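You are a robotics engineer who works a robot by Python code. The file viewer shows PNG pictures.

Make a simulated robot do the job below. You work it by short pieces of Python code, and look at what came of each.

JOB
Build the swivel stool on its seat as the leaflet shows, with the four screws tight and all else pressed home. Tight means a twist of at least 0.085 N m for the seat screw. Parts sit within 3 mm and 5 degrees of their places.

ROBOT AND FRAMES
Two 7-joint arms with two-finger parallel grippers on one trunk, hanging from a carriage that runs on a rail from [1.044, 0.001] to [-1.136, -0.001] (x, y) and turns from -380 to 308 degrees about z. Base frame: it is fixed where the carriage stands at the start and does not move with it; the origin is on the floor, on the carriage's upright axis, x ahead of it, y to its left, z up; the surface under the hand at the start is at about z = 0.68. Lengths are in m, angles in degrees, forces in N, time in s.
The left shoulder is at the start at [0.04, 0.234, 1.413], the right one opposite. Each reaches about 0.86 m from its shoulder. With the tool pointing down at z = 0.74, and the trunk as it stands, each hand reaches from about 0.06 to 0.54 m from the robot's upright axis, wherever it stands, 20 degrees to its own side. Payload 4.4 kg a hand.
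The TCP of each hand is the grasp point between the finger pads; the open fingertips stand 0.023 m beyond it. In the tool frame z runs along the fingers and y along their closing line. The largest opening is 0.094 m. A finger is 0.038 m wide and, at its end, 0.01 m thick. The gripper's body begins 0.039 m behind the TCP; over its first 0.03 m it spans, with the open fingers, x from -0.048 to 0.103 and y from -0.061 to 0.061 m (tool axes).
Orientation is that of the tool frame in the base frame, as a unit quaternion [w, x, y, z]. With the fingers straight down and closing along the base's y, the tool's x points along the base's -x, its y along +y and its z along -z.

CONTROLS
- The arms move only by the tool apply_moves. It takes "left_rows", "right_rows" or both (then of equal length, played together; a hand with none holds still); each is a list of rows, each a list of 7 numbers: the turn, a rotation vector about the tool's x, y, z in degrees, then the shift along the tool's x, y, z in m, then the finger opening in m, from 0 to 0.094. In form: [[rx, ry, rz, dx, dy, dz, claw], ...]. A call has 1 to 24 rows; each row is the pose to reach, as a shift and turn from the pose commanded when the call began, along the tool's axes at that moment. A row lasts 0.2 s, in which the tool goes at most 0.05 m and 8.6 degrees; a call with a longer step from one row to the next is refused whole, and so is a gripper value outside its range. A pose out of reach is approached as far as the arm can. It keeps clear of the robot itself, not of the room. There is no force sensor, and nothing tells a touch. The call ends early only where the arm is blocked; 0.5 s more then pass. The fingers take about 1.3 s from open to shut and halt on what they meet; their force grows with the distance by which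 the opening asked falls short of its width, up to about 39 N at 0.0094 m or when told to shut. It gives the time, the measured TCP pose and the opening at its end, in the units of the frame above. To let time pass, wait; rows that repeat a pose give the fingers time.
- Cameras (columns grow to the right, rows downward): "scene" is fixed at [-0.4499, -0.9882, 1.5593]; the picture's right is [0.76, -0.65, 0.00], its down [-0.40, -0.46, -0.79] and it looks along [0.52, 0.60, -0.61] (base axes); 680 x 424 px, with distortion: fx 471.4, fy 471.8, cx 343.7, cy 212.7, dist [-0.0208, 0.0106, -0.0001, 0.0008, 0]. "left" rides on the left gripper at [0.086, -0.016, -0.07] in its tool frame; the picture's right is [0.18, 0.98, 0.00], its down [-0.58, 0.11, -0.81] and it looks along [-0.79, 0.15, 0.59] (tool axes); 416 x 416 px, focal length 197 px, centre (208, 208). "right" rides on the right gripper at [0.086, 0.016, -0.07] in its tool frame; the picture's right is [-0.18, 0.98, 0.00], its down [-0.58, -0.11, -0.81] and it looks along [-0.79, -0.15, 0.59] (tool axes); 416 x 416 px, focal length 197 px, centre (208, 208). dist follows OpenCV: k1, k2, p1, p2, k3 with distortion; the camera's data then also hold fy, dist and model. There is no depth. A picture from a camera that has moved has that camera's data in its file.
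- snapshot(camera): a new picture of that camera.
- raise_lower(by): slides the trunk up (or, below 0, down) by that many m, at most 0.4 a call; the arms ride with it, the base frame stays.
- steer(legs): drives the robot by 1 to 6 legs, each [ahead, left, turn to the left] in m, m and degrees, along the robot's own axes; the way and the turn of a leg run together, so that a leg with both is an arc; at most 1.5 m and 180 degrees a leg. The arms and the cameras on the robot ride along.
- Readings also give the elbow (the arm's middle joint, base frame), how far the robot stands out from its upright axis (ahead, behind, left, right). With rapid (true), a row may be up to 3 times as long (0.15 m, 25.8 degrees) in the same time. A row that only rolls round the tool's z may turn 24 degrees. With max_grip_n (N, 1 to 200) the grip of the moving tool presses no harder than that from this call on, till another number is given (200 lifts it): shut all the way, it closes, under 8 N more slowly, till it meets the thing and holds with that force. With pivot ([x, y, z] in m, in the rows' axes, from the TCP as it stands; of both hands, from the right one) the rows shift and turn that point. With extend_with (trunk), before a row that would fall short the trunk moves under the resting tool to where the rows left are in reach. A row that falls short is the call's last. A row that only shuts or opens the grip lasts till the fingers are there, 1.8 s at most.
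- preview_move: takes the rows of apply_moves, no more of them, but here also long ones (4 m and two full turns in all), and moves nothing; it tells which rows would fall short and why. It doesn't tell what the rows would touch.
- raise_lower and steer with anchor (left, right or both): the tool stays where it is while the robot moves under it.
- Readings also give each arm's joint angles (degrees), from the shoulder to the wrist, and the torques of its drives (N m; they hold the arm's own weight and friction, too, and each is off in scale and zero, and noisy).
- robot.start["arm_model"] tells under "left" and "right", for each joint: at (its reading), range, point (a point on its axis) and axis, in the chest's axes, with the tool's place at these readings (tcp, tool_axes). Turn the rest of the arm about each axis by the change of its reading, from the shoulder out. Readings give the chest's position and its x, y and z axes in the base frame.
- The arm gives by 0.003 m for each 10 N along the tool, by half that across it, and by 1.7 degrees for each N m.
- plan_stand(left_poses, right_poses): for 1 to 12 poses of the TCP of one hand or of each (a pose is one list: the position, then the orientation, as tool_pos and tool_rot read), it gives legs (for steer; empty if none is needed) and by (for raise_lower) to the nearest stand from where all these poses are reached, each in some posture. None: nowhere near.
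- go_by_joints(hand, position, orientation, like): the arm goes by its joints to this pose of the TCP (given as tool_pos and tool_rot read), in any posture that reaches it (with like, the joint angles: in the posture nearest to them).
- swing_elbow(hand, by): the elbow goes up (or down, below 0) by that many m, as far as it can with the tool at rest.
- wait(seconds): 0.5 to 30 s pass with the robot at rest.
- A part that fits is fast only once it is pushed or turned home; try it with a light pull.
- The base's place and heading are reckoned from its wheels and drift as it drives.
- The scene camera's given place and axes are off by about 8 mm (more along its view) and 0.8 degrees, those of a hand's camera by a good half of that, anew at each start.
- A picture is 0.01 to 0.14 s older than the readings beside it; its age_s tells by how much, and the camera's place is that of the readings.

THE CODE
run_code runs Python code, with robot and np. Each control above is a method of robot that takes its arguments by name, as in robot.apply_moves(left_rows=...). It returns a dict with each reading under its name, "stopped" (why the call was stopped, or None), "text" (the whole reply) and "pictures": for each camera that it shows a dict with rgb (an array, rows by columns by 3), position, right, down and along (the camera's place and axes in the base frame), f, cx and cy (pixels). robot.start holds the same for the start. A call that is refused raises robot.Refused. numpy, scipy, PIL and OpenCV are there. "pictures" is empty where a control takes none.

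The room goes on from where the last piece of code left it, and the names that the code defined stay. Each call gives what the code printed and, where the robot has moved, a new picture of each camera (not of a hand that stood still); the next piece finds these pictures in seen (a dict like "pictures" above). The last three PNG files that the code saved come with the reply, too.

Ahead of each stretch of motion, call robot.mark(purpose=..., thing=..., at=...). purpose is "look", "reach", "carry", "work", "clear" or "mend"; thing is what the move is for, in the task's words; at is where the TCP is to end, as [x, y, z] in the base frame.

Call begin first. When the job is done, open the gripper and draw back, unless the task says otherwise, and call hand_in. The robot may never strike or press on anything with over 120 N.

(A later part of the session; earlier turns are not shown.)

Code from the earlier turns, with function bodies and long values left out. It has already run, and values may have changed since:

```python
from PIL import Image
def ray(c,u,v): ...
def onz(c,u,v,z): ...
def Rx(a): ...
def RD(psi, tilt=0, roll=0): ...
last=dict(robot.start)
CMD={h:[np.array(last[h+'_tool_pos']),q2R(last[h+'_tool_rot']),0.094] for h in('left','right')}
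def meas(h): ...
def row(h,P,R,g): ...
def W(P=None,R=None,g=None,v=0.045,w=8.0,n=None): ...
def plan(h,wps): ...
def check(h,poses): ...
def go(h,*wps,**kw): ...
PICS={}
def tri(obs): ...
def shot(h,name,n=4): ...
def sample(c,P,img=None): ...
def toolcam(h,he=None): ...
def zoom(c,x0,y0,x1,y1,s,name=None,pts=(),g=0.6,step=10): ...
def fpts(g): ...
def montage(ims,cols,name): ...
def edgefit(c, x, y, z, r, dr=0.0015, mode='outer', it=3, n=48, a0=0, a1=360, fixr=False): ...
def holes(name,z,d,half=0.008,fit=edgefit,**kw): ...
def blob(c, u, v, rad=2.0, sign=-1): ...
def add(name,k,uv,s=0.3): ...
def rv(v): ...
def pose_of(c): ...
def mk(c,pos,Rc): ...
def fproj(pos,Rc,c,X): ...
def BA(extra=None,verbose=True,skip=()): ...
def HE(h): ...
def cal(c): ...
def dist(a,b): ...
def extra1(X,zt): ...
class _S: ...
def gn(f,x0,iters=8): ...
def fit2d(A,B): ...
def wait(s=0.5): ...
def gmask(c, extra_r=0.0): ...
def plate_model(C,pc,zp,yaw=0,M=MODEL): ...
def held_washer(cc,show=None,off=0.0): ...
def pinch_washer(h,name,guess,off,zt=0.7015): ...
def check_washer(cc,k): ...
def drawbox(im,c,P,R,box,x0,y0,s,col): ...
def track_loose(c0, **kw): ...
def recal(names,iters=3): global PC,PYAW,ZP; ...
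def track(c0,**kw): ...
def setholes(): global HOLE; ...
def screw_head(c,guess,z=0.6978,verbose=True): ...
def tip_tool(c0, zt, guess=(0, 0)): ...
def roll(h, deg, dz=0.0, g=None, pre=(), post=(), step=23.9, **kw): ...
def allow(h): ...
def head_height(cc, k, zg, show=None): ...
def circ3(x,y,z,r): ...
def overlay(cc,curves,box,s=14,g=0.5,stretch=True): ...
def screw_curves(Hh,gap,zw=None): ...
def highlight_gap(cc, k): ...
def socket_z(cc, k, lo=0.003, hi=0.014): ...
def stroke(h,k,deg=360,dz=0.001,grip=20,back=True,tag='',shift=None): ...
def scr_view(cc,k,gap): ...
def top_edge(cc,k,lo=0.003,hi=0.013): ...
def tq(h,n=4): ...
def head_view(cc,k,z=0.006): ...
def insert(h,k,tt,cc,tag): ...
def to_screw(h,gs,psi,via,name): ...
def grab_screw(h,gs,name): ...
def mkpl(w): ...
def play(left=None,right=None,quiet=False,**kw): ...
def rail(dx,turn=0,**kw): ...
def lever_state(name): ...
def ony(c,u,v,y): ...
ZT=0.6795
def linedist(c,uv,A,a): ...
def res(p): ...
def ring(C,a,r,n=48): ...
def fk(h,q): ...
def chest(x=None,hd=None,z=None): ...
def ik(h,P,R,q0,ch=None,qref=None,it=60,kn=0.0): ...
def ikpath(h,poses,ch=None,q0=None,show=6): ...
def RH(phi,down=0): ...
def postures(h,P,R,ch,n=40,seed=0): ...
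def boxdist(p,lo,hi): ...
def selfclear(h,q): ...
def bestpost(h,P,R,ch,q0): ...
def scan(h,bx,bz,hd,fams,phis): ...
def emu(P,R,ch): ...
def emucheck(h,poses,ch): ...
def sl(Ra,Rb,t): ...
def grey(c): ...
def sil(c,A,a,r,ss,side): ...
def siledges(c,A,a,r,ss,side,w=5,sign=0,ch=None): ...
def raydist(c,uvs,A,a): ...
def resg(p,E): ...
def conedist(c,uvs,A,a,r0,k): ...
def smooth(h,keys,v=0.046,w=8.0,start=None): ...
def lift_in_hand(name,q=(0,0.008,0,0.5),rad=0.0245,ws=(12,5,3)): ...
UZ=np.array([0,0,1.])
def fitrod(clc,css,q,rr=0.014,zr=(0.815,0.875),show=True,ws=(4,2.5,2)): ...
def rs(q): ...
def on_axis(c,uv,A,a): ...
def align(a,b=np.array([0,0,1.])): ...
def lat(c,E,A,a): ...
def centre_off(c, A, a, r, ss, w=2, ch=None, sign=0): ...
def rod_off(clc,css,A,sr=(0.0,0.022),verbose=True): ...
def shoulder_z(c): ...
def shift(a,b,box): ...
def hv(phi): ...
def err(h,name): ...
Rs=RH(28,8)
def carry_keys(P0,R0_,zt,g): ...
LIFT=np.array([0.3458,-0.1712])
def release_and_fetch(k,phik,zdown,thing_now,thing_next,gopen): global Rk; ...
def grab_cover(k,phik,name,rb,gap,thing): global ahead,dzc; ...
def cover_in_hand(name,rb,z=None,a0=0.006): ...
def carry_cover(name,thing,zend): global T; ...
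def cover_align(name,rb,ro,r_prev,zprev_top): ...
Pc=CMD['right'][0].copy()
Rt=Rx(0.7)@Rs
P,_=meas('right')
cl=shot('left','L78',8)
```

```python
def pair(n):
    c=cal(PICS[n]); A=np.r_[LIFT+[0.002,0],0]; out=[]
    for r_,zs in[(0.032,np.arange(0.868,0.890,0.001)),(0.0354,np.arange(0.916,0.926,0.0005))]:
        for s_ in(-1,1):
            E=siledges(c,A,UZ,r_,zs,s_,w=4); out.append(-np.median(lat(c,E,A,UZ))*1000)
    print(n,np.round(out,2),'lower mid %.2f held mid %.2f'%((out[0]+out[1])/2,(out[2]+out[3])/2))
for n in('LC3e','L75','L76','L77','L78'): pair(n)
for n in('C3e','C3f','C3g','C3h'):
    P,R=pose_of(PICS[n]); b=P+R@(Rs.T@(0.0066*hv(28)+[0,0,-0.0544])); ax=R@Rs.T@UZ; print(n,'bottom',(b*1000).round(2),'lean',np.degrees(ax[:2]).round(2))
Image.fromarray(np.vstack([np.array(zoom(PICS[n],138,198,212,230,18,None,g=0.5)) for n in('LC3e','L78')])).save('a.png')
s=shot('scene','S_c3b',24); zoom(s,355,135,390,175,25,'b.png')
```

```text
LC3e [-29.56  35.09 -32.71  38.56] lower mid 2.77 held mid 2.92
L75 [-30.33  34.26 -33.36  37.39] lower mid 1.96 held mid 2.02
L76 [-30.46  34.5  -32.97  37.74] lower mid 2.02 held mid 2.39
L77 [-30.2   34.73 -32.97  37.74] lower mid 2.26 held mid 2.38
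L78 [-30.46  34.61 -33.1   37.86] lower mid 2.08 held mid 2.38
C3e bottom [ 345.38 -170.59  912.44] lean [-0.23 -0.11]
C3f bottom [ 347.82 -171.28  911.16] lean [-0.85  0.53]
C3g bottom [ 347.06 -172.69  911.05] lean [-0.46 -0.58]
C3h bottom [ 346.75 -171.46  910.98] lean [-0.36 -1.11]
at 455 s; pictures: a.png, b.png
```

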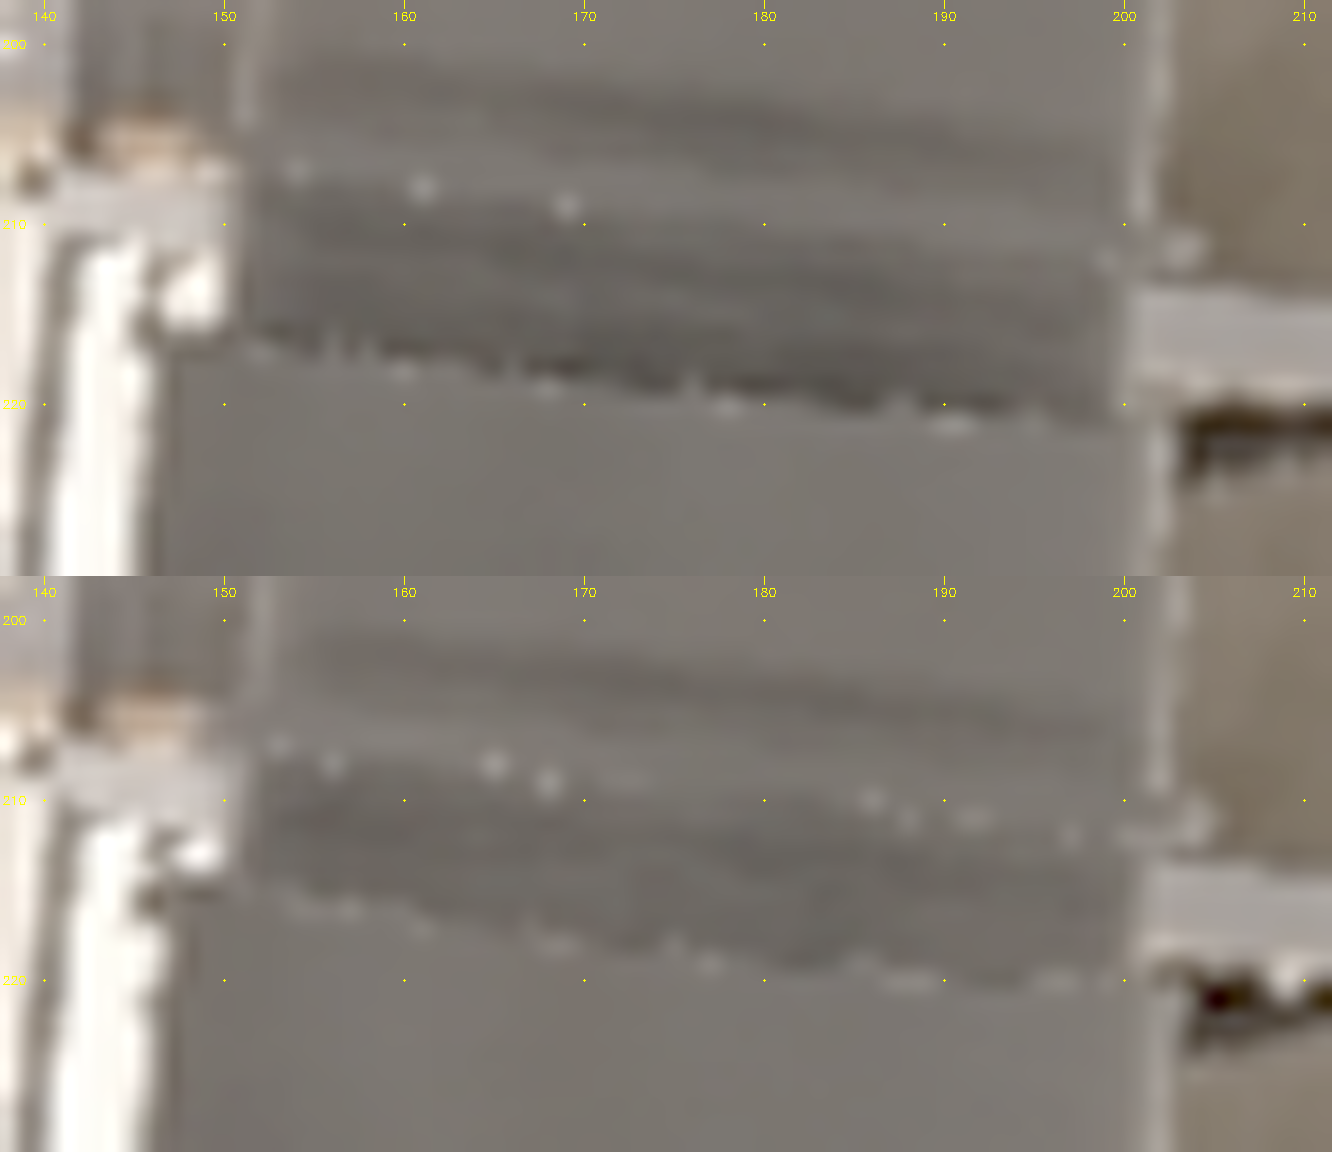

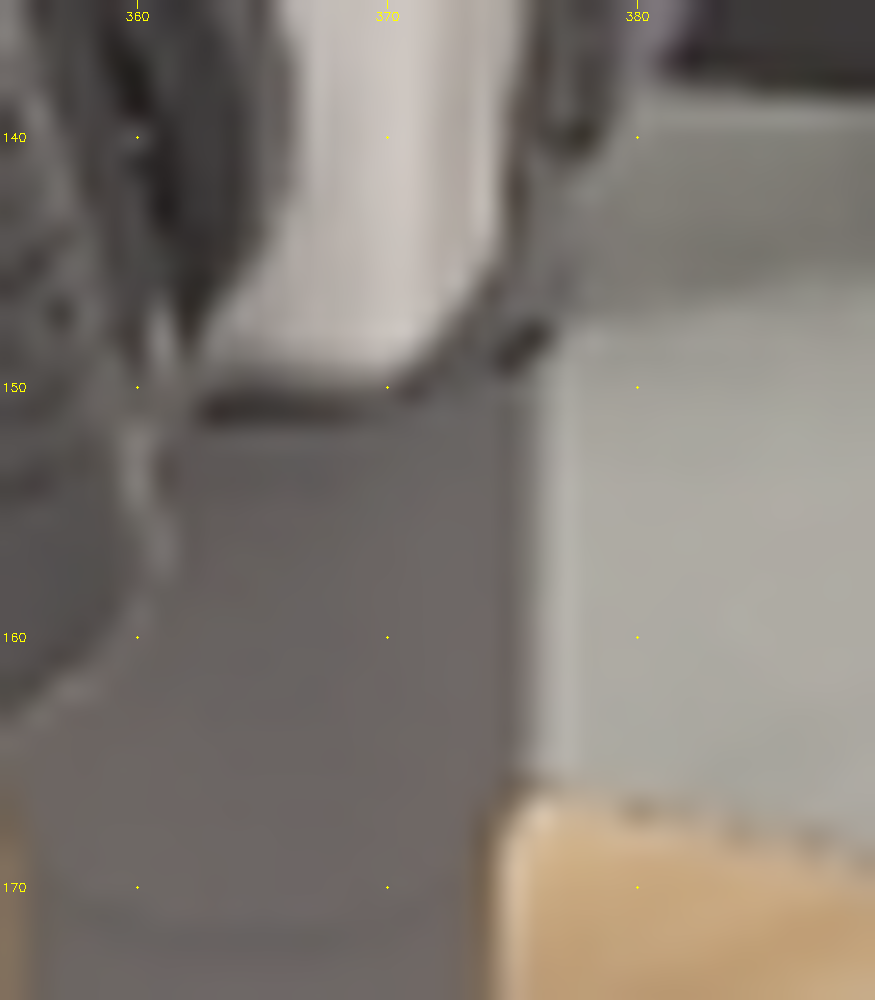

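```python
Pc=CMD['right'][0].copy(); Rt=Rx(1.4)@Rs
go('right',W([Pc[0],Pc[1]+0.0008,0.9610],Rt,n=2)); P,_=meas('right')
shot('right','C3i',6); cl=shot('left','L79',8); pair('L79')
for n in('C3i',):
    P,R=pose_of(PICS[n]); b=P+R@(Rs.T@(0.0066*hv(28)+[0,0,-0.0544])); ax=R@Rs.T@UZ; print(n,'bottom',(b*1000).round(2),'lean',np.degrees(ax[:2]).round(2))
zoom(cl,135,100,235,245,6,'a.png',g=0.45)
```

```text
right t 455.7 P [ 0.3417 -0.1732  0.9652] err mm [1.5 2.6 4.2] rot err [ 0.22 -0.16  0.03] g 0.0707
   q [15.7, 10.5, -71.1, 100.6, 89.5, -38.3, 109.6] tau [7.73, -4.13, 2.04, 6.03, 0.08, -0.06, -0.07] elbow [-0.122, -0.1932, 0.9831]
C3i cam-derived TCP - cmd [1.7 1.7 5.1] [ 0.3  -0.3  -0.06]
L79 cam-derived TCP - cmd [-2.1 -0.9  0.8] [0.05 0.04 0.22]
L79 [-31.61  33.9  -34.51  37.04] lower mid 1.14 held mid 1.27
C3i bottom [ 347.88 -168.98  911.38] lean [-0.23 -1.66]
at 456 s; pictures: scene, right, a.png
```

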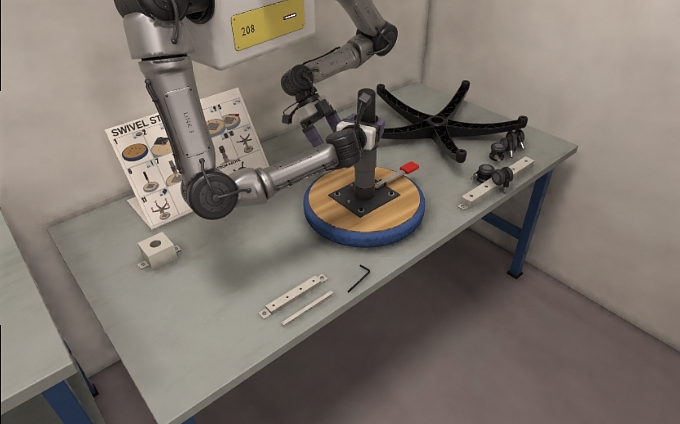

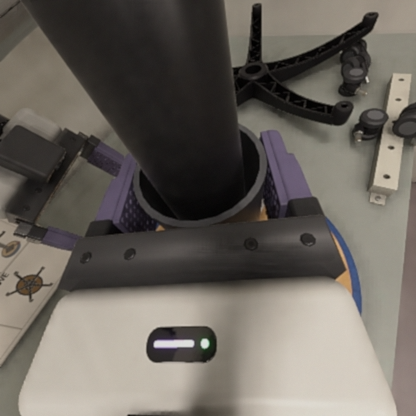

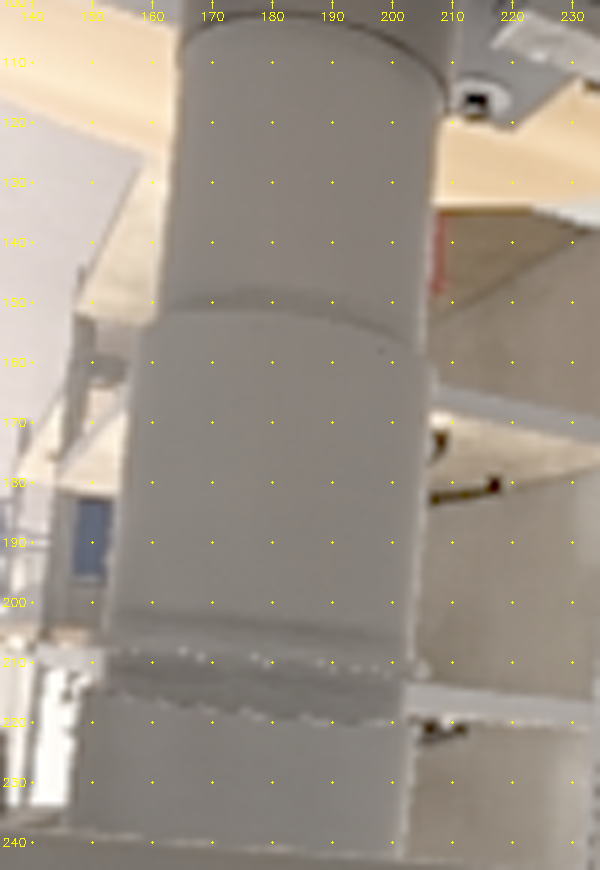

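```python
Pc,Rt,_=CMD['right']; bt=Rs.T@(0.0066*hv(28)+[0,0,-0.0544]); B=Pc+Rt@bt; print('cmd bottom',B)
def atB(B,deg): R=Rx(deg)@Rs; return W(np.array(B)-R@bt,R,n=1)
B1=B+[-0.0005,0,0.0042]
go('right',atB(B1,4.0),atB(B1+[0,0.0008,0],4.0),quiet=True); shot('right','C3j',6); shot('left','L80',6); pair('L80')
go('right',atB(B1+[0,0.0008,-0.003],4.0),atB(B1+[0,0.0004,-0.006],3.0)); shot('right','C3k',6); shot('left','L81',6); pair('L81')
for n in('C3j','C3k'):
    P,R=pose_of(PICS[n]); b=P+R@bt; ax=R@Rs.T@UZ; print(n,'bottom',(b*1000).round(2),'lean',np.degrees(ax[:2]).round(2))
Image.fromarray(np.hstack([np.array(zoom(PICS[n],135,140,220,245,7,None,g=0.45)) for n in('L80','L81')])).save('a.png')
```

```text
cmd bottom [ 0.34606383 -0.17133788  0.90669194]
C3j cam-derived TCP - cmd [0.7 2.5 2.6] [-0.2  -0.01  0.01]
L80 cam-derived TCP - cmd [-2.3 -0.8  0.8] [0.06 0.06 0.23]
L80 [-30.59  34.61 -34.25  37.63] lower mid 2.01 held mid 1.69
right t 457.5 P [ 0.3411 -0.175   0.961 ] err mm [1.4 1.9 1.9] rot err [-0.05 -0.16 -0.05] g 0.0707
   q [15.2, 10.3, -70.6, 99.7, 91.2, -38.8, 108.7] tau [8.04, -5.49, 2.64, 7.91, 0.69, 0.08, -0.08] elbow [-0.1232, -0.1919, 0.9836]
C3k cam-derived TCP - cmd [2.4 0.5 1.7] [ 0.08 -0.19 -0.  ]
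L81 cam-derived TCP - cmd [-2.3 -0.8  0.9] [0.05 0.05 0.22]
L81 [-30.46  34.85 -33.87  37.74] lower mid 2.20 held mid 1.94
C3j bottom [ 346.62 -168.    913.08] lean [ 0.02 -3.77]
C3k bottom [ 347.61 -169.75  906.74] lean [-0.17 -3.01]
at 458 s; pictures: scene, right, a.png
```

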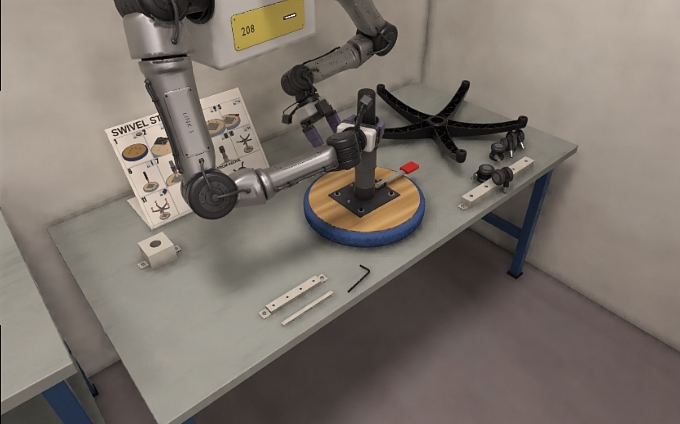

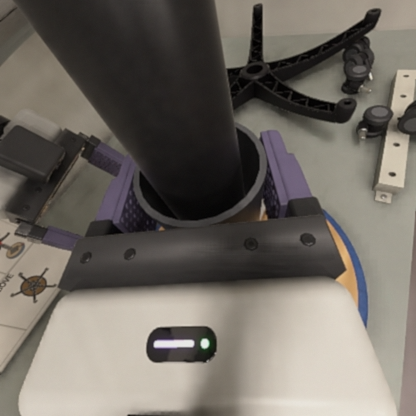

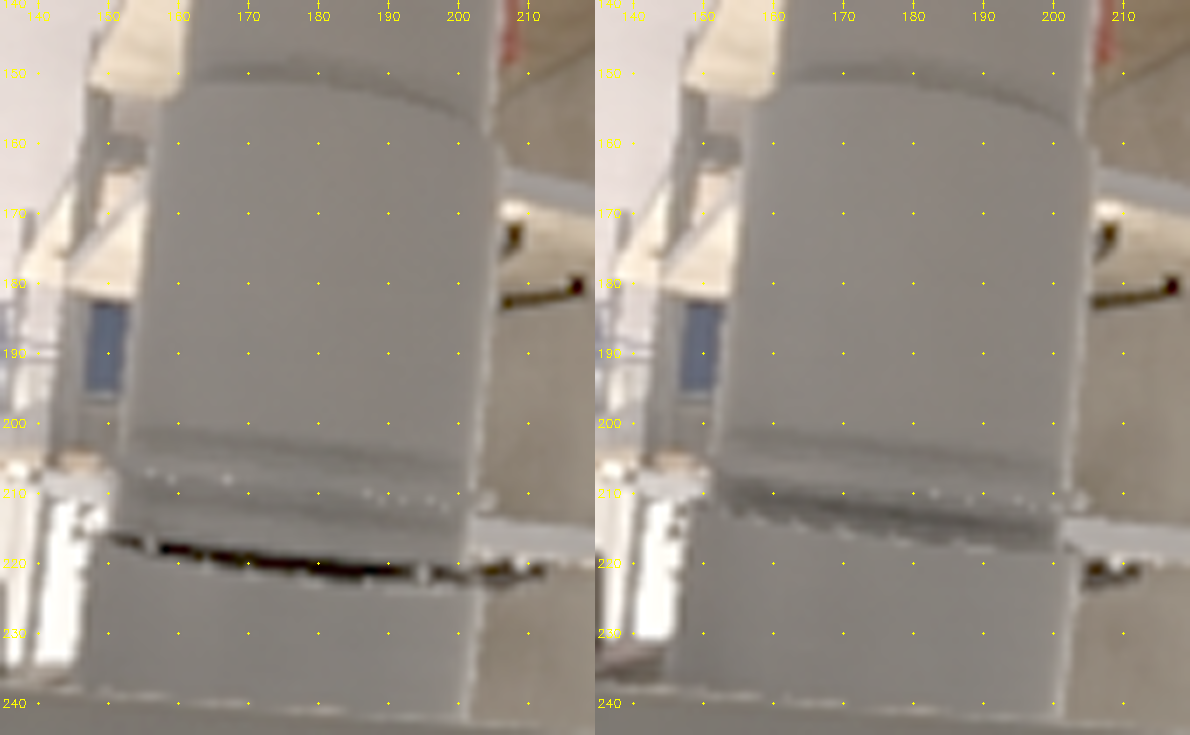

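```python
robot.mark(purpose='work',thing='large cover',at=[0.340,-0.175,0.953])
go('right',atB([0.3452,-0.1718,0.9015],1.0),atB([0.3450,-0.1725,0.898],0),atB([0.3450,-0.1725,0.8925],0)); shot('right','C3l',6); shot('left','L82',6); pair('L82')
P,R=pose_of(PICS['C3l']); print('bottom',((P+R@bt)*1000).round(2))
zoom(PICS['L82'],135,90,225,245,7,'a.png',g=0.45)
s=shot('scene','S_b0',16); css=cal(s); ch1=cal(PICS['C1f']); ch2=cal(PICS['C1d']); S1c=cal(PICS['S1'])
feat={'hub':[(436.7,119.3),(250.7,94),(247.5,95)],'A':[(461.7,150.8),(326.5,137.7),(304.6,130)],'B':[(522.5,116.8),(354.5,50.3),(332.7,60)],'C':[(465.3,81),(255.2,30.5),(252,40.7)],'D':[(380.6,84.8),(168.8,71.8),(179.2,76)]}
for k,v in feat.items(): print(k,tri([(S1c,v[0]),(ch1,v[1]),(ch2,v[2])]))
```

```text
right t 458.5 P [ 0.3405 -0.1738  0.955 ] err mm [1.3 1.8 8.1] rot err [ 0.37 -0.47  0.12] g 0.0707
   q [15.2, 10.4, -71.0, 99.3, 90.1, -38.4, 106.8] tau [5.98, 0.5, 1.05, 0.29, -0.98, -0.36, -0.19] elbow [-0.1227, -0.1921, 0.9783]
C3l cam-derived TCP - cmd [2.6 2.  9.1] [ 0.48 -0.52  0.11]
L82 cam-derived TCP - cmd [-2.3 -0.9  0.5] [0.05 0.04 0.22]
L82 [-28.27  34.85 -32.97  37.98] lower mid 3.29 held mid 2.50
bottom [ 347.44 -170.18  901.19]
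hub (array([ 0.86663315, -0.00853709,  0.7372266 ]), [array([-0.1,  0.2]), array([ 0.3, -0.4]), array([-0.2,  0.1])])
A (array([ 0.6943126 , -0.25032535,  0.77797369]), [array([-0.1,  0.2]), array([ 0.5, -0.1]), array([-0.3, -0.2])])
B (array([ 1.03974605, -0.25096414,  0.78118038]), [array([ 0.2, -0.3]), array([ 1. , -0.1]), array([-1.1,  0.4])])
C (array([1.14446242, 0.08017453, 0.78125629]), [array([ 0.1, -0. ]), array([ 0.3, -0.5]), array([-0.3,  0.5])])
D (array([0.86794015, 0.29048554, 0.77876806]), [array([ 0. , -0.1]), array([ 0.3, -0.2]), array([-0.2,  0.3])])
at 459 s; pictures: scene, right, a.png
```

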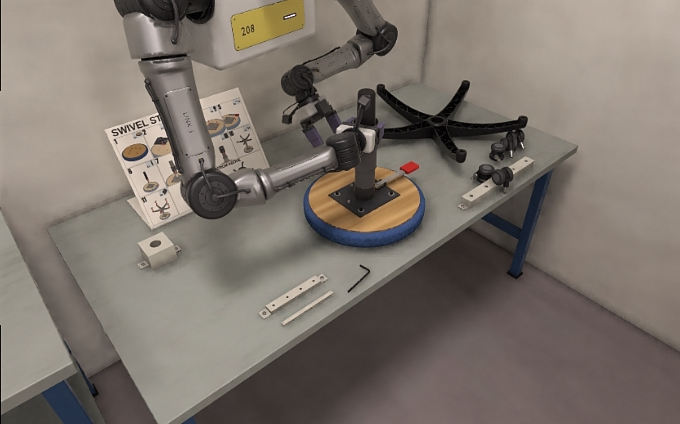

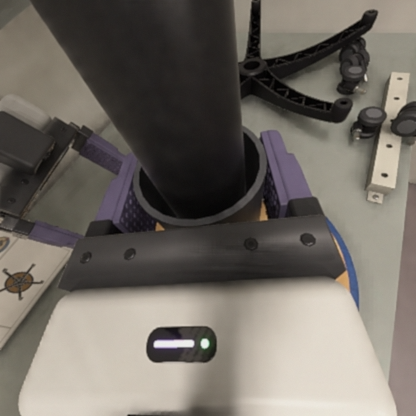

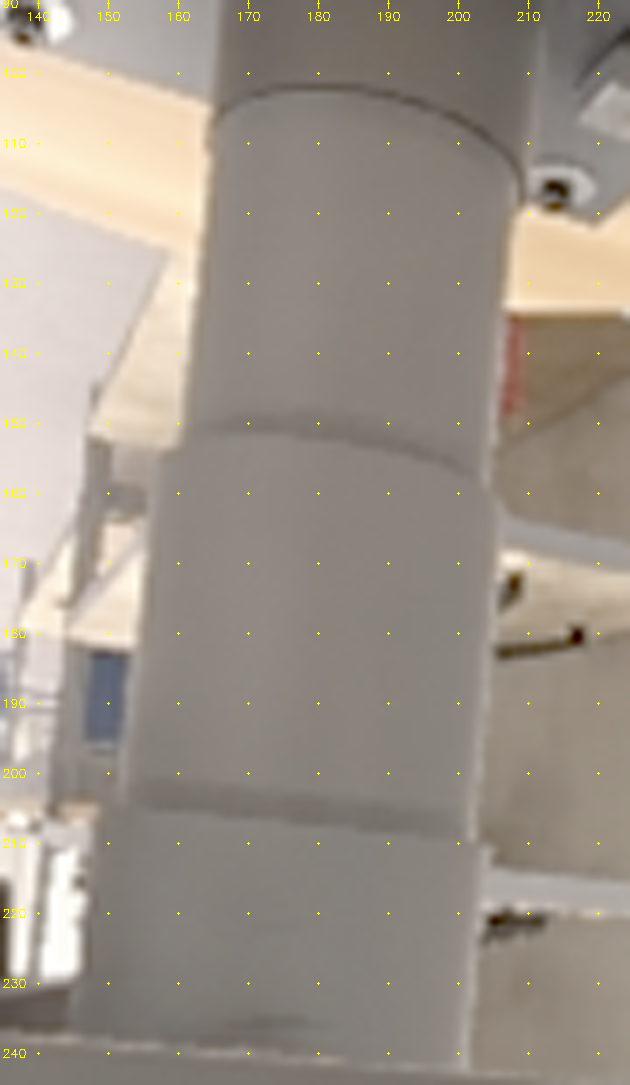

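```python
HUB=np.array([0.8668,-0.0088]); LEG0=17.8; rg_=0.145
def grips(hub,yaw,z,r=rg_):
    return {'left':(np.r_[hub,z]+r*hv(yaw),RD(yaw+180)),'right':(np.r_[hub,z]+r*hv(yaw+144),RD(yaw+144-180))}
def elbows(h,P,R,ch,q0):
    out=[]
    for d3 in(-90,-60,-30,0,30):
        q=np.array(q0,float); q[2]=d3; q,e,pts=ik(h,P,R,q,ch,it=40)
        if e<1e-3: out.append((q.round(0).tolist(),pts[3].round(2).tolist()))
    return out
for hd,bx,bz in[(-90,0.62,1.41),(-100,0.63,1.41)]:
    ch=chest(x=bx,z=bz,hd=hd); print('==',hd,bx,bz)
    for z in(0.715,0.87):
        g_=grips(HUB,LEG0,z)
        for h in g_:
            print(h,z); 
            for x in elbows(h,*g_[h],ch,[0,30,-30,70,0,-50,0]): print('    ',x)
# hand model points
HP=np.array([[sx*0.019,sy*0.055,0.023] for sx in(-1,1) for sy in(-1,1)]+[[sx*0.03,sy*0.062,z] for sx in(-1,1) for sy in(-1,1) for z in(-0.039,-0.09)]+[[-0.048,0,-0.045],[0.115,0.02,-0.06],[0.115,-0.02,-0.06],[0.11,0,-0.09]]+[[0.055*np.cos(t),0.055*np.sin(t),-0.162] for t in np.arange(6)*np.pi/3]+[[0,0,-0.21]])
def hpts(P,R): return np.array(P)+HP@R.T
```

```text
== -90 0.62 1.41
left 0.715
     ([-14.0, 55.0, -81.0, 85.0, -13.0, -30.0, 24.0], [1.14, 0.01, 1.17])
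     ([-26.0, 52.0, -62.0, 85.0, -6.0, -29.0, 6.0], [1.13, 0.06, 1.18])
     ([-36.0, 47.0, -44.0, 85.0, 2.0, -29.0, -14.0], [1.11, 0.1, 1.18])
     ([-44.0, 39.0, -27.0, 85.0, 11.0, -30.0, -35.0], [1.08, 0.15, 1.17])
     ([-48.0, 30.0, -12.0, 85.0, 18.0, -33.0, -57.0], [1.03, 0.18, 1.17])
right 0.715
     ([-10.0, -5.0, -87.0, 60.0, -11.0, -65.0, 20.0], [0.45, 0.02, 1.04])
     ([-16.0, -6.0, -75.0, 60.0, -19.0, -63.0, 12.0], [0.45, 0.06, 1.05])
     ([-22.0, -8.0, -64.0, 60.0, -27.0, -60.0, 4.0], [0.47, 0.09, 1.07])
     ([-29.0, -12.0, -50.0, 60.0, -37.0, -55.0, -5.0], [0.49, 0.12, 1.08])
     ([-36.0, -21.0, -30.0, 60.0, -50.0, -46.0, -17.0], [0.53, 0.14, 1.12])
left 0.87
     ([-16.0, 75.0, -85.0, 119.0, -15.0, -45.0, 27.0], [1.21, -0.01, 1.29])
     ([-36.0, 73.0, -61.0, 119.0, -11.0, -43.0, 18.0], [1.2, 0.03, 1.29])
     ([-58.0, 66.0, -33.0, 119.0, -4.0, -41.0, 0.0], [1.19, 0.09, 1.3])
right 0.87
     ([-12.0, 2.0, -90.0, 96.0, -12.0, -94.0, 17.0], [0.4, 0.04, 1.04])
     ([-20.0, 1.0, -80.0, 96.0, -20.0, -91.0, 7.0], [0.41, 0.09, 1.06])
     ([-29.0, -1.0, -70.0, 96.0, -28.0, -87.0, -2.0], [0.42, 0.14, 1.08])
     ([-40.0, -6.0, -59.0, 96.0, -37.0, -80.0, -13.0], [0.45, 0.18, 1.11])
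     ([-54.0, -17.0, -43.0, 96.0, -48.0, -65.0, -29.0], [0.52, 0.23, 1.19])
== -100 0.63 1.41
left 0.715
     ([-23.0, 51.0, -76.0, 83.0, -24.0, -32.0, 40.0], [1.14, -0.03, 1.17])
     ([-35.0, 47.0, -57.0, 83.0, -18.0, -28.0, 22.0], [1.13, 0.02, 1.18])
     ([-45.0, 41.0, -38.0, 83.0, -9.0, -26.0, -1.0], [1.11, 0.07, 1.18])
     ([-51.0, 33.0, -22.0, 83.0, 3.0, -25.0, -27.0], [1.08, 0.11, 1.18])
     ([-54.0, 23.0, -8.0, 83.0, 15.0, -27.0, -53.0], [1.04, 0.15, 1.18])
right 0.715
     ([-10.0, -2.0, -90.0, 63.0, -11.0, -65.0, 13.0], [0.45, 0.06, 1.04])
     ([-16.0, -3.0, -79.0, 63.0, -18.0, -63.0, 5.0], [0.46, 0.09, 1.05])
     ([-23.0, -5.0, -66.0, 63.0, -27.0, -60.0, -4.0], [0.47, 0.12, 1.06])
     ([-30.0, -9.0, -52.0, 63.0, -36.0, -55.0, -13.0], [0.5, 0.15, 1.08])
     ([-39.0, -19.0, -31.0, 63.0, -49.0, -45.0, -27.0], [0.56, 0.17, 1.12])
left 0.87
     ([-26.0, 70.0, -83.0, 117.0, -26.0, -49.0, 43.0], [1.2, -0.07, 1.27])
     ([-46.0, 68.0, -58.0, 117.0, -23.0, -45.0, 33.0], [1.2, -0.03, 1.28])
     ([-64.0, 60.0, -34.0, 117.0, -17.0, -41.0, 16.0], [1.19, 0.03, 1.3])
right 0.87
     ([-11.0, 5.0, -93.0, 98.0, -11.0, -94.0, 10.0], [0.4, 0.08, 1.04])
     ([-20.0, 5.0, -83.0, 98.0, -20.0, -91.0, 0.0], [0.42, 0.13, 1.06])
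     ([-30.0, 2.0, -73.0, 98.0, -28.0, -87.0, -10.0], [0.44, 0.18, 1.08])
     ([-40.0, -2.0, -61.0, 98.0, -36.0, -80.0, -21.0], [0.47, 0.22, 1.12])
     ([-55.0, -14.0, -44.0, 98.0, -47.0, -65.0, -38.0], [0.55, 0.26, 1.19])
at 459 s; pictures: none, as the robot has not moved
```

```python
RGL,RGR=0.15,0.165
def grips(hub,yaw,z):
    return {'left':(np.r_[hub,z]+RGL*hv(yaw),RD(yaw+180)),'right':(np.r_[hub,z]+RGR*hv(yaw+144),RD(yaw+144-180))}
DX=0.45; g_=grips(HUB,LEG0,0.85); PtR=g_['right'][0]-[DX,0,0]; PtL=g_['left'][0]-[DX,0,0]; RtR=g_['right'][1]; RtL=g_['left'][1]
Pc=CMD['right'][0].copy(); Pd=np.r_[Pc[:2],0.9525]
p1=plan('right',[W(Pd,n=1),W(g=0.088,n=1)])
p2=smooth('right',[(Pd-0.075*hv(28)+[0,0,0.005],sl(Rs,RtR,0.03),0.088),([0.215,-0.16,0.93],sl(Rs,RtR,0.3),0.088),([0.21,-0.05,0.885],sl(Rs,RtR,0.68),0.08),(PtR,RtR,0.07)],start=p1[-1])
RL=CMD['left'][1]
pl=smooth('left',[([0.43,0.02,0.89],sl(RL,RtL,0.3),0.08),(PtL,RtL,0.07)])
print(len(p2),len(pl),check('right',p1+p2),check('left',pl))
print('min distance of the right hand from the column',[round(np.linalg.norm(hpts(P,R)[:,:2]-LIFT,axis=1).min()-0.036,3) for P,R,g in p2])
pl2=pl+[pl[-1]]*len(p2)
print('hand-hand',[round(np.linalg.norm(hpts(*a[:2])[:,None]-hpts(*b[:2])[None],axis=2).min(),2) for a,b in zip(p2,pl2)])
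print(robot.preview_move(left_rows=[row('left',*x) for x in pl2[:len(p2)]],right_rows=[row('right',*x) for x in p2])['text'])
ch1_=chest(x=0.1205+DX); ch2_=chest(x=0.1205+DX,z=1.63)
for h in('left','right'):
    seq=[emu(*grips(HUB,LEG0,z)[h],ch1_) for z in(0.85,0.72,0.76)]+[emu(*grips(hb,y_,z)[h],ch2_) for hb,y_,z in[(HUB,LEG0,1.05),(HUB+[-0.1,-0.04],14,1.12),([0.55,-0.11],7,1.12),(LIFT,0,1.12),(LIFT,0,1.03)]]
    pre=[x[:2] for x in (p2 if h=='right' else pl)[::3]]
    print(h,robot.preview_move(**{h+'_rows':[row(h,P,R,0.05) for P,R in pre+seq]})['text'])
```

```text
20 12 right hand would fall short: row 20, 21, 22 (row 20: the arm would meet the other arm; short by 0.01 m and 4.0 degrees; the last pose is in reach with the trunk moved by 0.15 m; with extend_with the robot looks for a place from which the rows are in reach) every row is in reach
min distance of the right hand from the column [np.float64(0.024), np.float64(0.04), np.float64(0.036), np.float64(0.033), np.float64(0.032), np.float64(0.036), np.float64(0.034), np.float64(0.037), np.float64(0.045), np.float64(0.047), np.float64(0.05), np.float64(0.055), np.float64(0.064), np.float64(0.073), np.float64(0.075), np.float64(0.075), np.float64(0.085), np.float64(0.105), np.float64(0.119), np.float64(0.129)]
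hand-hand [np.float64(0.11), np.float64(0.16), np.float64(0.2), np.float64(0.23), np.float64(0.25), np.float64(0.25), np.float64(0.25), np.float64(0.26), np.float64(0.26), np.float64(0.26), np.float64(0.26), np.float64(0.26), np.float64(0.25), np.float64(0.25), np.float64(0.25), np.float64(0.24), np.float64(0.23), np.float64(0.22), np.float64(0.21), np.float64(0.2)]
every row is in reach
left left hand would fall short: row 11, 12 (row 11: the arm would meet the other arm; short by 0.052 m and 1.0 degrees; the last pose is in reach with the trunk moved by 0.05 m; with extend_with the robot looks for a place from which the rows are in reach)
right right hand would fall short: row 7, 8, 9, 10, 11, 12 (row 7: the arm would meet the other arm; short by 0.029 m and 12.0 degrees; another posture of the arm reaches the last pose; with extend_with the robot looks for a place from which the rows are in reach)
at 459 s; pictures: scene
```

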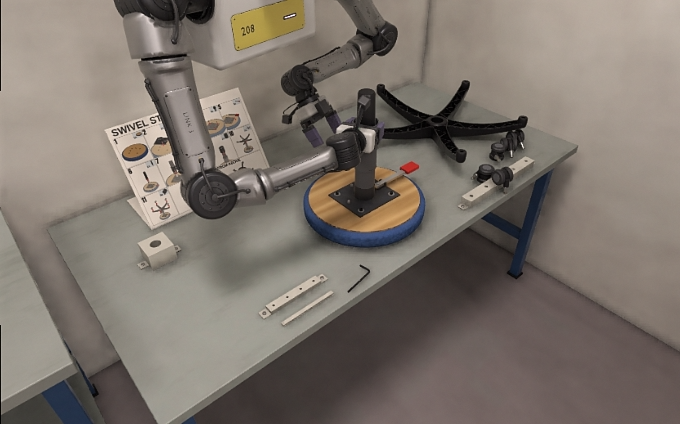

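```python
p2=smooth('right',[(Pd-0.08*hv(28)+[0,0,0.005],sl(Rs,RtR,0.03),0.088),([0.20,-0.16,0.93],sl(Rs,RtR,0.3),0.088),([0.20,-0.05,0.885],sl(Rs,RtR,0.68),0.08),(PtR,RtR,0.07)],start=p1[-1])
pl2=(pl+[pl[-1]]*len(p2))[:len(p2)]
def both_preview(L,R_): return robot.preview_move(left_rows=[row('left',x[0],x[1],0.05) for x in L],right_rows=[row('right',x[0],x[1],0.05) for x in R_])['text']
seqs={}
for h in('left','right'):
    seq=[emu(*grips(HUB,LEG0,z)[h],ch1_) for z in(0.85,0.72,0.76)]+[emu(*grips(hb,y_,z)[h],ch2_) for hb,y_,z in[(HUB,LEG0,1.05),(HUB+[-0.1,-0.04],14,1.12),([0.55,-0.11],7,1.12),(LIFT,0,1.12),(LIFT,0,1.03)]]
    seqs[h]=[x[:2] for x in (p2 if h=='right' else pl2)[1::2]]+seq
print(both_preview(seqs['left'],seqs['right']))
print([round(np.linalg.norm(hpts(P,R)[:,:2]-LIFT,axis=1).min()-0.036,3) for P,R,g in p2])
```

```text
every row is in reach
[np.float64(0.023), np.float64(0.044), np.float64(0.043), np.float64(0.043), np.float64(0.045), np.float64(0.05), np.float64(0.049), np.float64(0.05), np.float64(0.055), np.float64(0.058), np.float64(0.06), np.float64(0.065), np.float64(0.072), np.float64(0.082), np.float64(0.085), np.float64(0.082), np.float64(0.089), np.float64(0.107), np.float64(0.12), np.float64(0.129)]
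at 459 s; pictures: scene
```

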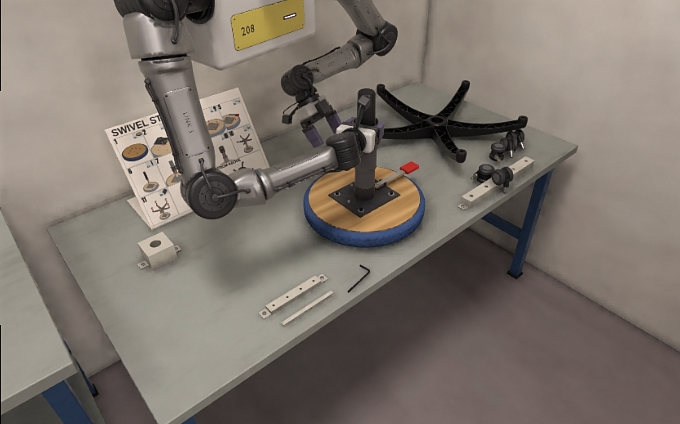

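```python
robot.mark(purpose='clear',thing='large cover',at=list(Pd-0.08*hv(28)))
ok=play(right=p1,quiet=True)
robot.mark(purpose='reach',thing='star base',at=list(g_['right'][0]))
if ok: ok=play(left=pl,right=p2)
print(last['stands out'] if 'stands out' in last else '')
for h in('left','right'):
    p,r,pts,_=fk(h,last[h+'_joint angles']); C,Rc=chest(); print(h,(C+pts@Rc.T).round(2).tolist())
s=shot('scene','S_b1',8); zoom(s,250,40,480,260,5,'a.png')
```

```text
left t 465.8 P [0.5574 0.0364 0.8507] err mm [-2.2 -0.7  0.7] rot err [-0.   -0.   -0.08] g 0.0701
   q [12.0, 87.6, -102.6, 124.4, -0.9, -36.7, 9.2] tau [0.6, 14.84, 2.08, 2.28, 0.04, 0.08, -0.01] elbow [0.7279, 0.0574, 1.2906]
right t 465.8 P [0.2593 0.0444 0.8511] err mm [-0.8  1.7  1.1] rot err [-0.02 -0.11  0.01] g 0.0698
   q [-28.2, -5.9, -73.6, 99.4, -28.6, -95.4, 6.1] tau [-6.63, -8.62, -4.33, 6.84, 0.12, -0.06, -0.02] elbow [-0.0635, 0.0988, 1.0073]
[0.275, 0.205, 0.678, 0.297]
left [[0.29, -0.01, 1.34], [0.36, 0.0, 1.34], [0.47, 0.02, 1.33], [0.73, 0.06, 1.29], [0.69, 0.06, 1.19], [0.56, 0.04, 1.01], [0.56, 0.04, 0.96]]
right [[-0.03, -0.07, 1.34], [-0.1, -0.08, 1.34], [-0.1, -0.02, 1.24], [-0.07, 0.1, 1.01], [0.04, 0.09, 0.99], [0.26, 0.05, 1.01], [0.26, 0.05, 0.96]]
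at 466 s; pictures: scene, right, left, a.png
```

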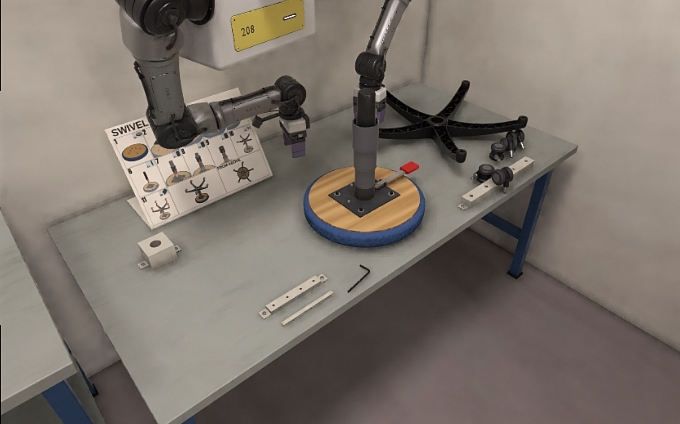

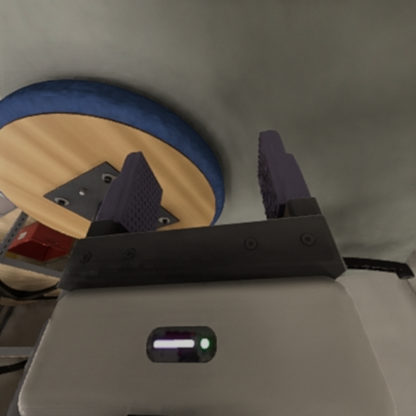

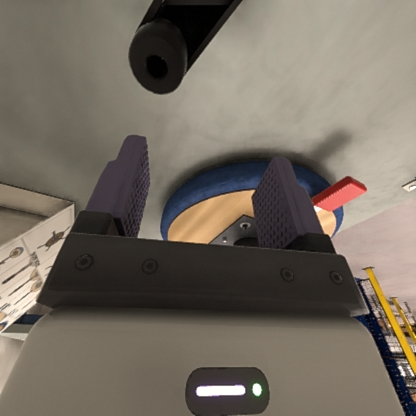

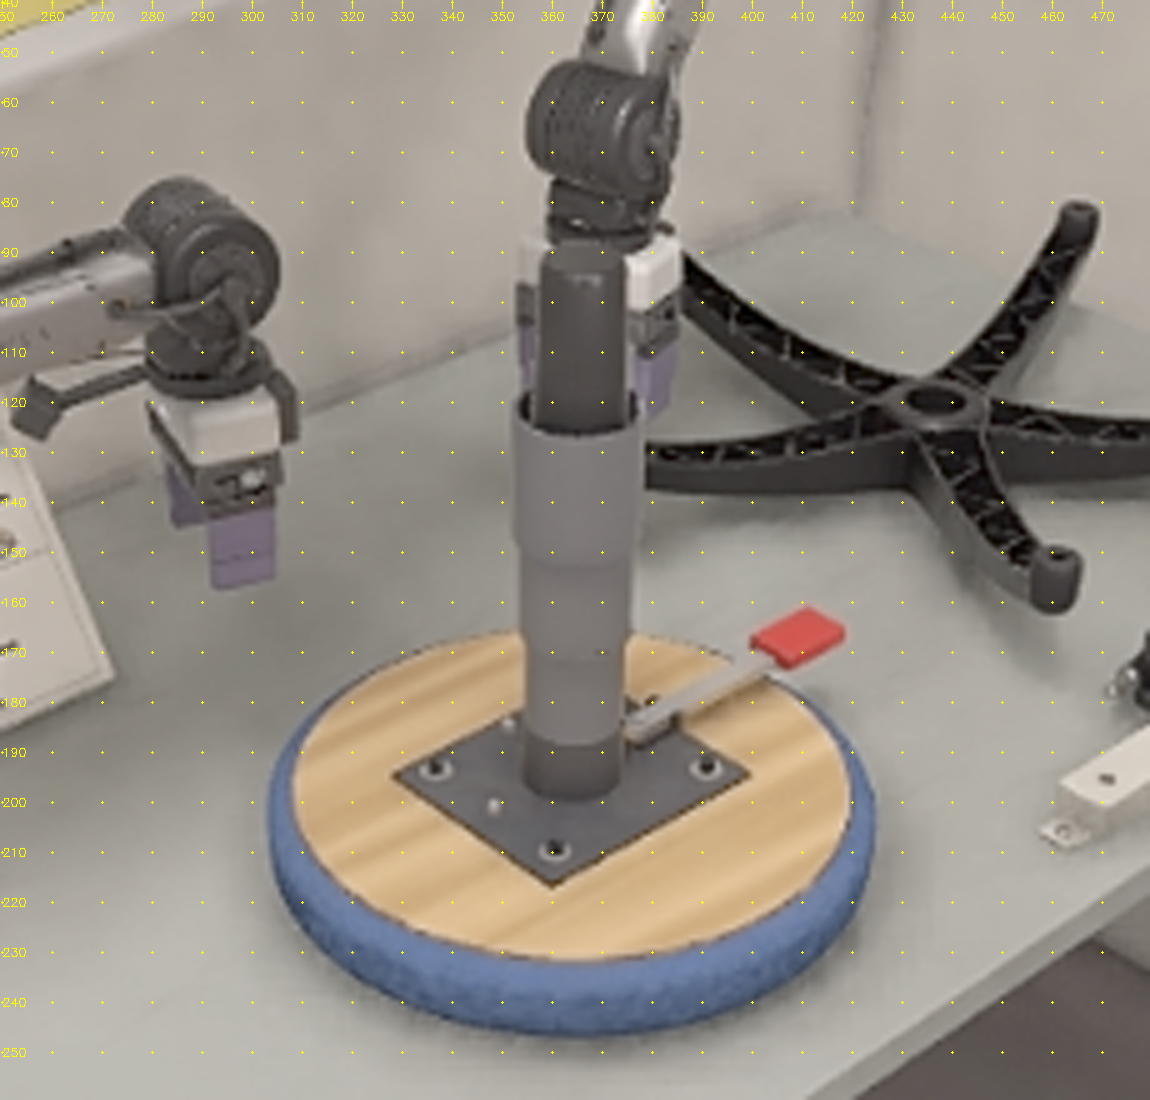

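```python
def vline(obs):
    A_=[];b_=[]
    for c,uv in obs:
        d=ray(c,*uv); n=np.array([-d[1],d[0]]); n/=np.linalg.norm(n); A_.append(n); b_.append(n@c['position'][:2])
    return np.linalg.lstsq(np.array(A_),np.array(b_),rcond=None)[0]
css=cal(PICS['S_b1'])
print('corner',vline([(css,(423,70)),(css,(425,45)),(ch1,(199.3,50)),(ch1,(193.5,20)),(ch2,(204,55))]))
for y in(0.37,0.378,0.39): print(y,ony(css,423,70,y),ony(css,425,45,y))
print('table corner',onz(css,578,147,ZT),onz(css,417,82,ZT))
# foot of the side wall on the floor
s0=PICS['S_b1']; zoom(s0,520,130,680,400,4,'a.png')
print([onz(css,u,v,0).round(3) for u,v in[(560,280),(620,318),(675,350)]])
```

```text
corner [1.26693402 0.40759989]
0.37 [1.22266523 0.37       0.72278017] [1.2202212  0.37       0.83814994]
0.378 [1.23241979 0.378      0.71788295] [1.22996133 0.378      0.8339338 ]
0.39 [1.24705162 0.39       0.71053713] [1.24457152 0.39       0.82760958]
table corner [ 1.17078348 -0.42008295  0.6795    ] [1.17906712 0.36283629 0.6795    ]
[array([ 1.252, -0.504,  0.   ]), array([ 1.238, -0.78 ,  0.   ]), array([ 1.241, -0.991,  0.   ])]
at 466 s; pictures: a.png
```

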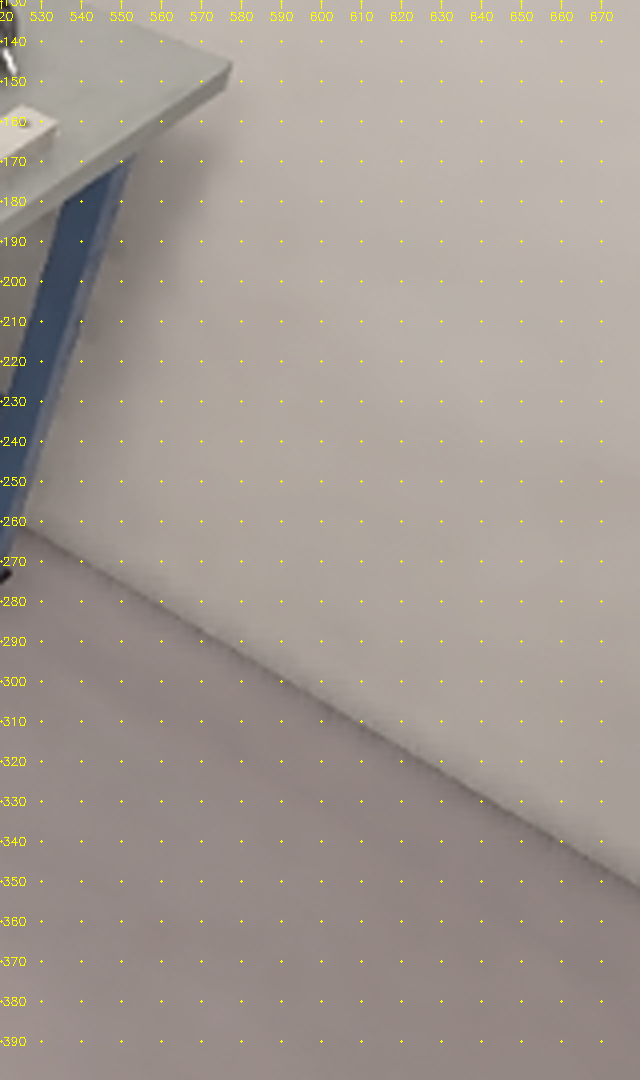

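```python
DX=0.38; RGL,RGR=0.15,0.17
ch1_=chest(x=0.1205+DX); ch2_=chest(x=0.1205+DX,z=1.62)
for h in('left','right'):
    seqs[h]=[emu(*grips(HUB,LEG0,z)[h],ch1_) for z in(0.80,0.72,0.76)]+[emu(*grips(hb,y_,z)[h],ch2_) for hb,y_,z in[(HUB,LEG0,1.04),(HUB+[-0.1,-0.04],14,1.12),([0.55,-0.11],7,1.12),(LIFT,0,1.12),(LIFT,0,1.03)]]
t=both_preview(seqs['left'],seqs['right']); print(t)
if t.startswith('every'):
    robot.mark(purpose='reach',thing='star base',at=list(grips(HUB,LEG0,0.725)['right'][0]))
    rail(DX)
    cr=shot('right','B0r',8); cl=shot('left','B0l',8)
    zoom(cr,0,0,416,260,3,'a.png',step=20); zoom(cl,0,0,416,260,3,'b.png',step=20)
```

```text
right hand would fall short: row 1, 2, 3, 4 (row 1: the arm would meet the robot's body; short by 0.039 m and 0.0 degrees; another posture of the arm reaches the last pose; with extend_with the robot looks for a place from which the rows are in reach)
at 466 s; pictures: scene
```

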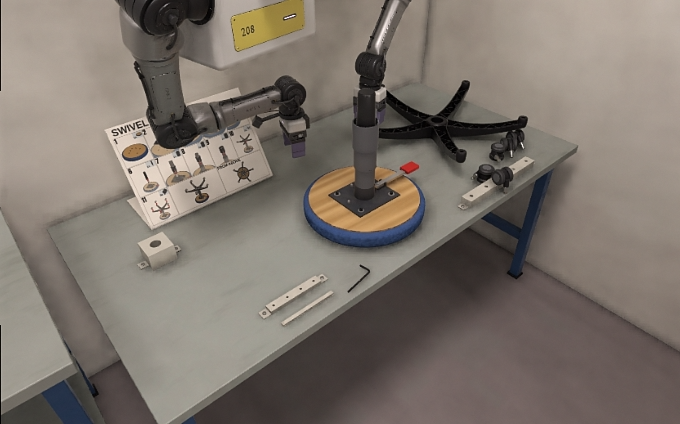

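```python
for DX,RGR in[(0.39,0.20),(0.40,0.20),(0.40,0.21),(0.41,0.20)]:
    ch1_=chest(x=0.1205+DX); ch2_=chest(x=0.1205+DX,z=1.62)
    for h in('left','right'):
        seqs[h]=[emu(*grips(HUB+[0.006,0],LEG0,z)[h],ch1_) for z in(0.80,0.73)]+[emu(*grips(hb,y_,z)[h],ch2_) for hb,y_,z in[(HUB,LEG0,1.02),(HUB+[-0.1,-0.04],14,1.13),([0.55,-0.11],7,1.13),(LIFT,0,1.13),(LIFT,0,1.04)]]
    print(DX,RGR,both_preview(seqs['left'],seqs['right']))
```

```text
0.39 0.2 right hand would fall short: row 2, 3 (row 2: the arm would meet the robot's body; short by 0.035 m and 0.0 degrees; another posture of the arm reaches the last pose; with extend_with the robot looks for a place from which the rows are in reach)
0.4 0.2 every row is in reach
0.4 0.21 every row is in reach
0.41 0.2 every row is in reach
at 466 s; pictures: scene
```

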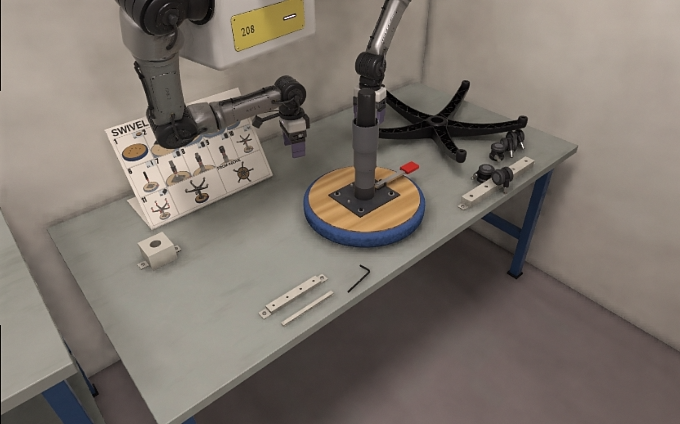

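```python
DX=0.41; RGR=0.20
robot.mark(purpose='reach',thing='star base',at=list(grips(HUB,LEG0,0.738)['right'][0]))
rail(DX)
cr=shot('right','B0r',8); cl=shot('left','B0l',8)
zoom(cr,0,0,416,260,3,'a.png',step=20); zoom(cl,0,0,416,260,3,'b.png',step=20)
```

```text
t: 468.8
left_tool_pos: [0.9739, 0.0338, 0.8509]
left_tool_rot: [-0.001, 0.988, 0.152, 0.0]
left_gripper_width: 0.0701
left_joint angles: [12.0, 87.6, -102.5, 124.5, -0.7, -36.7, 9.1]
left_joint torques: [0.32, 15.43, 1.58, 2.98, 0.14, 0.18, -0.08]
left_elbow: [1.1405, 0.0599, 1.2926]
right_tool_pos: [0.6745, 0.0426, 0.8502]
right_tool_rot: [0.002, 0.16, 0.987, 0.001]
right_gripper_width: 0.0698
right_joint angles: [-28.1, -5.9, -73.5, 99.5, -28.5, -95.4, 6.0]
right_joint torques: [-6.75, -9.27, -4.51, 6.35, 0.05, -0.21, -0.07]
right_elbow: [0.3487, 0.0996, 1.0098]
trunk travel left (down, up): [-0.475, 0.295]
robot x, y, heading: [0.5358, 0.0022, -80.4]
stands out: [0.275, 0.204, 0.678, 0.297]
chest position: [0.5358, 0.0005, 1.3385]
chest axes: [[0.1652, -0.9863, 0.0001], [0.9863, 0.1652, 0.0002], [-0.0002, 0.0001, 1.0]]
B0r cam-derived TCP - cmd [-0.4 -0.3  0.9] [ 0.11  0.   -0.06]
B0l cam-derived TCP - cmd [-1.4  0.8 -0.5] [-0.06 -0.06  0.11]
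at 469 s; pictures: scene, right, left, a.png, b.png
```

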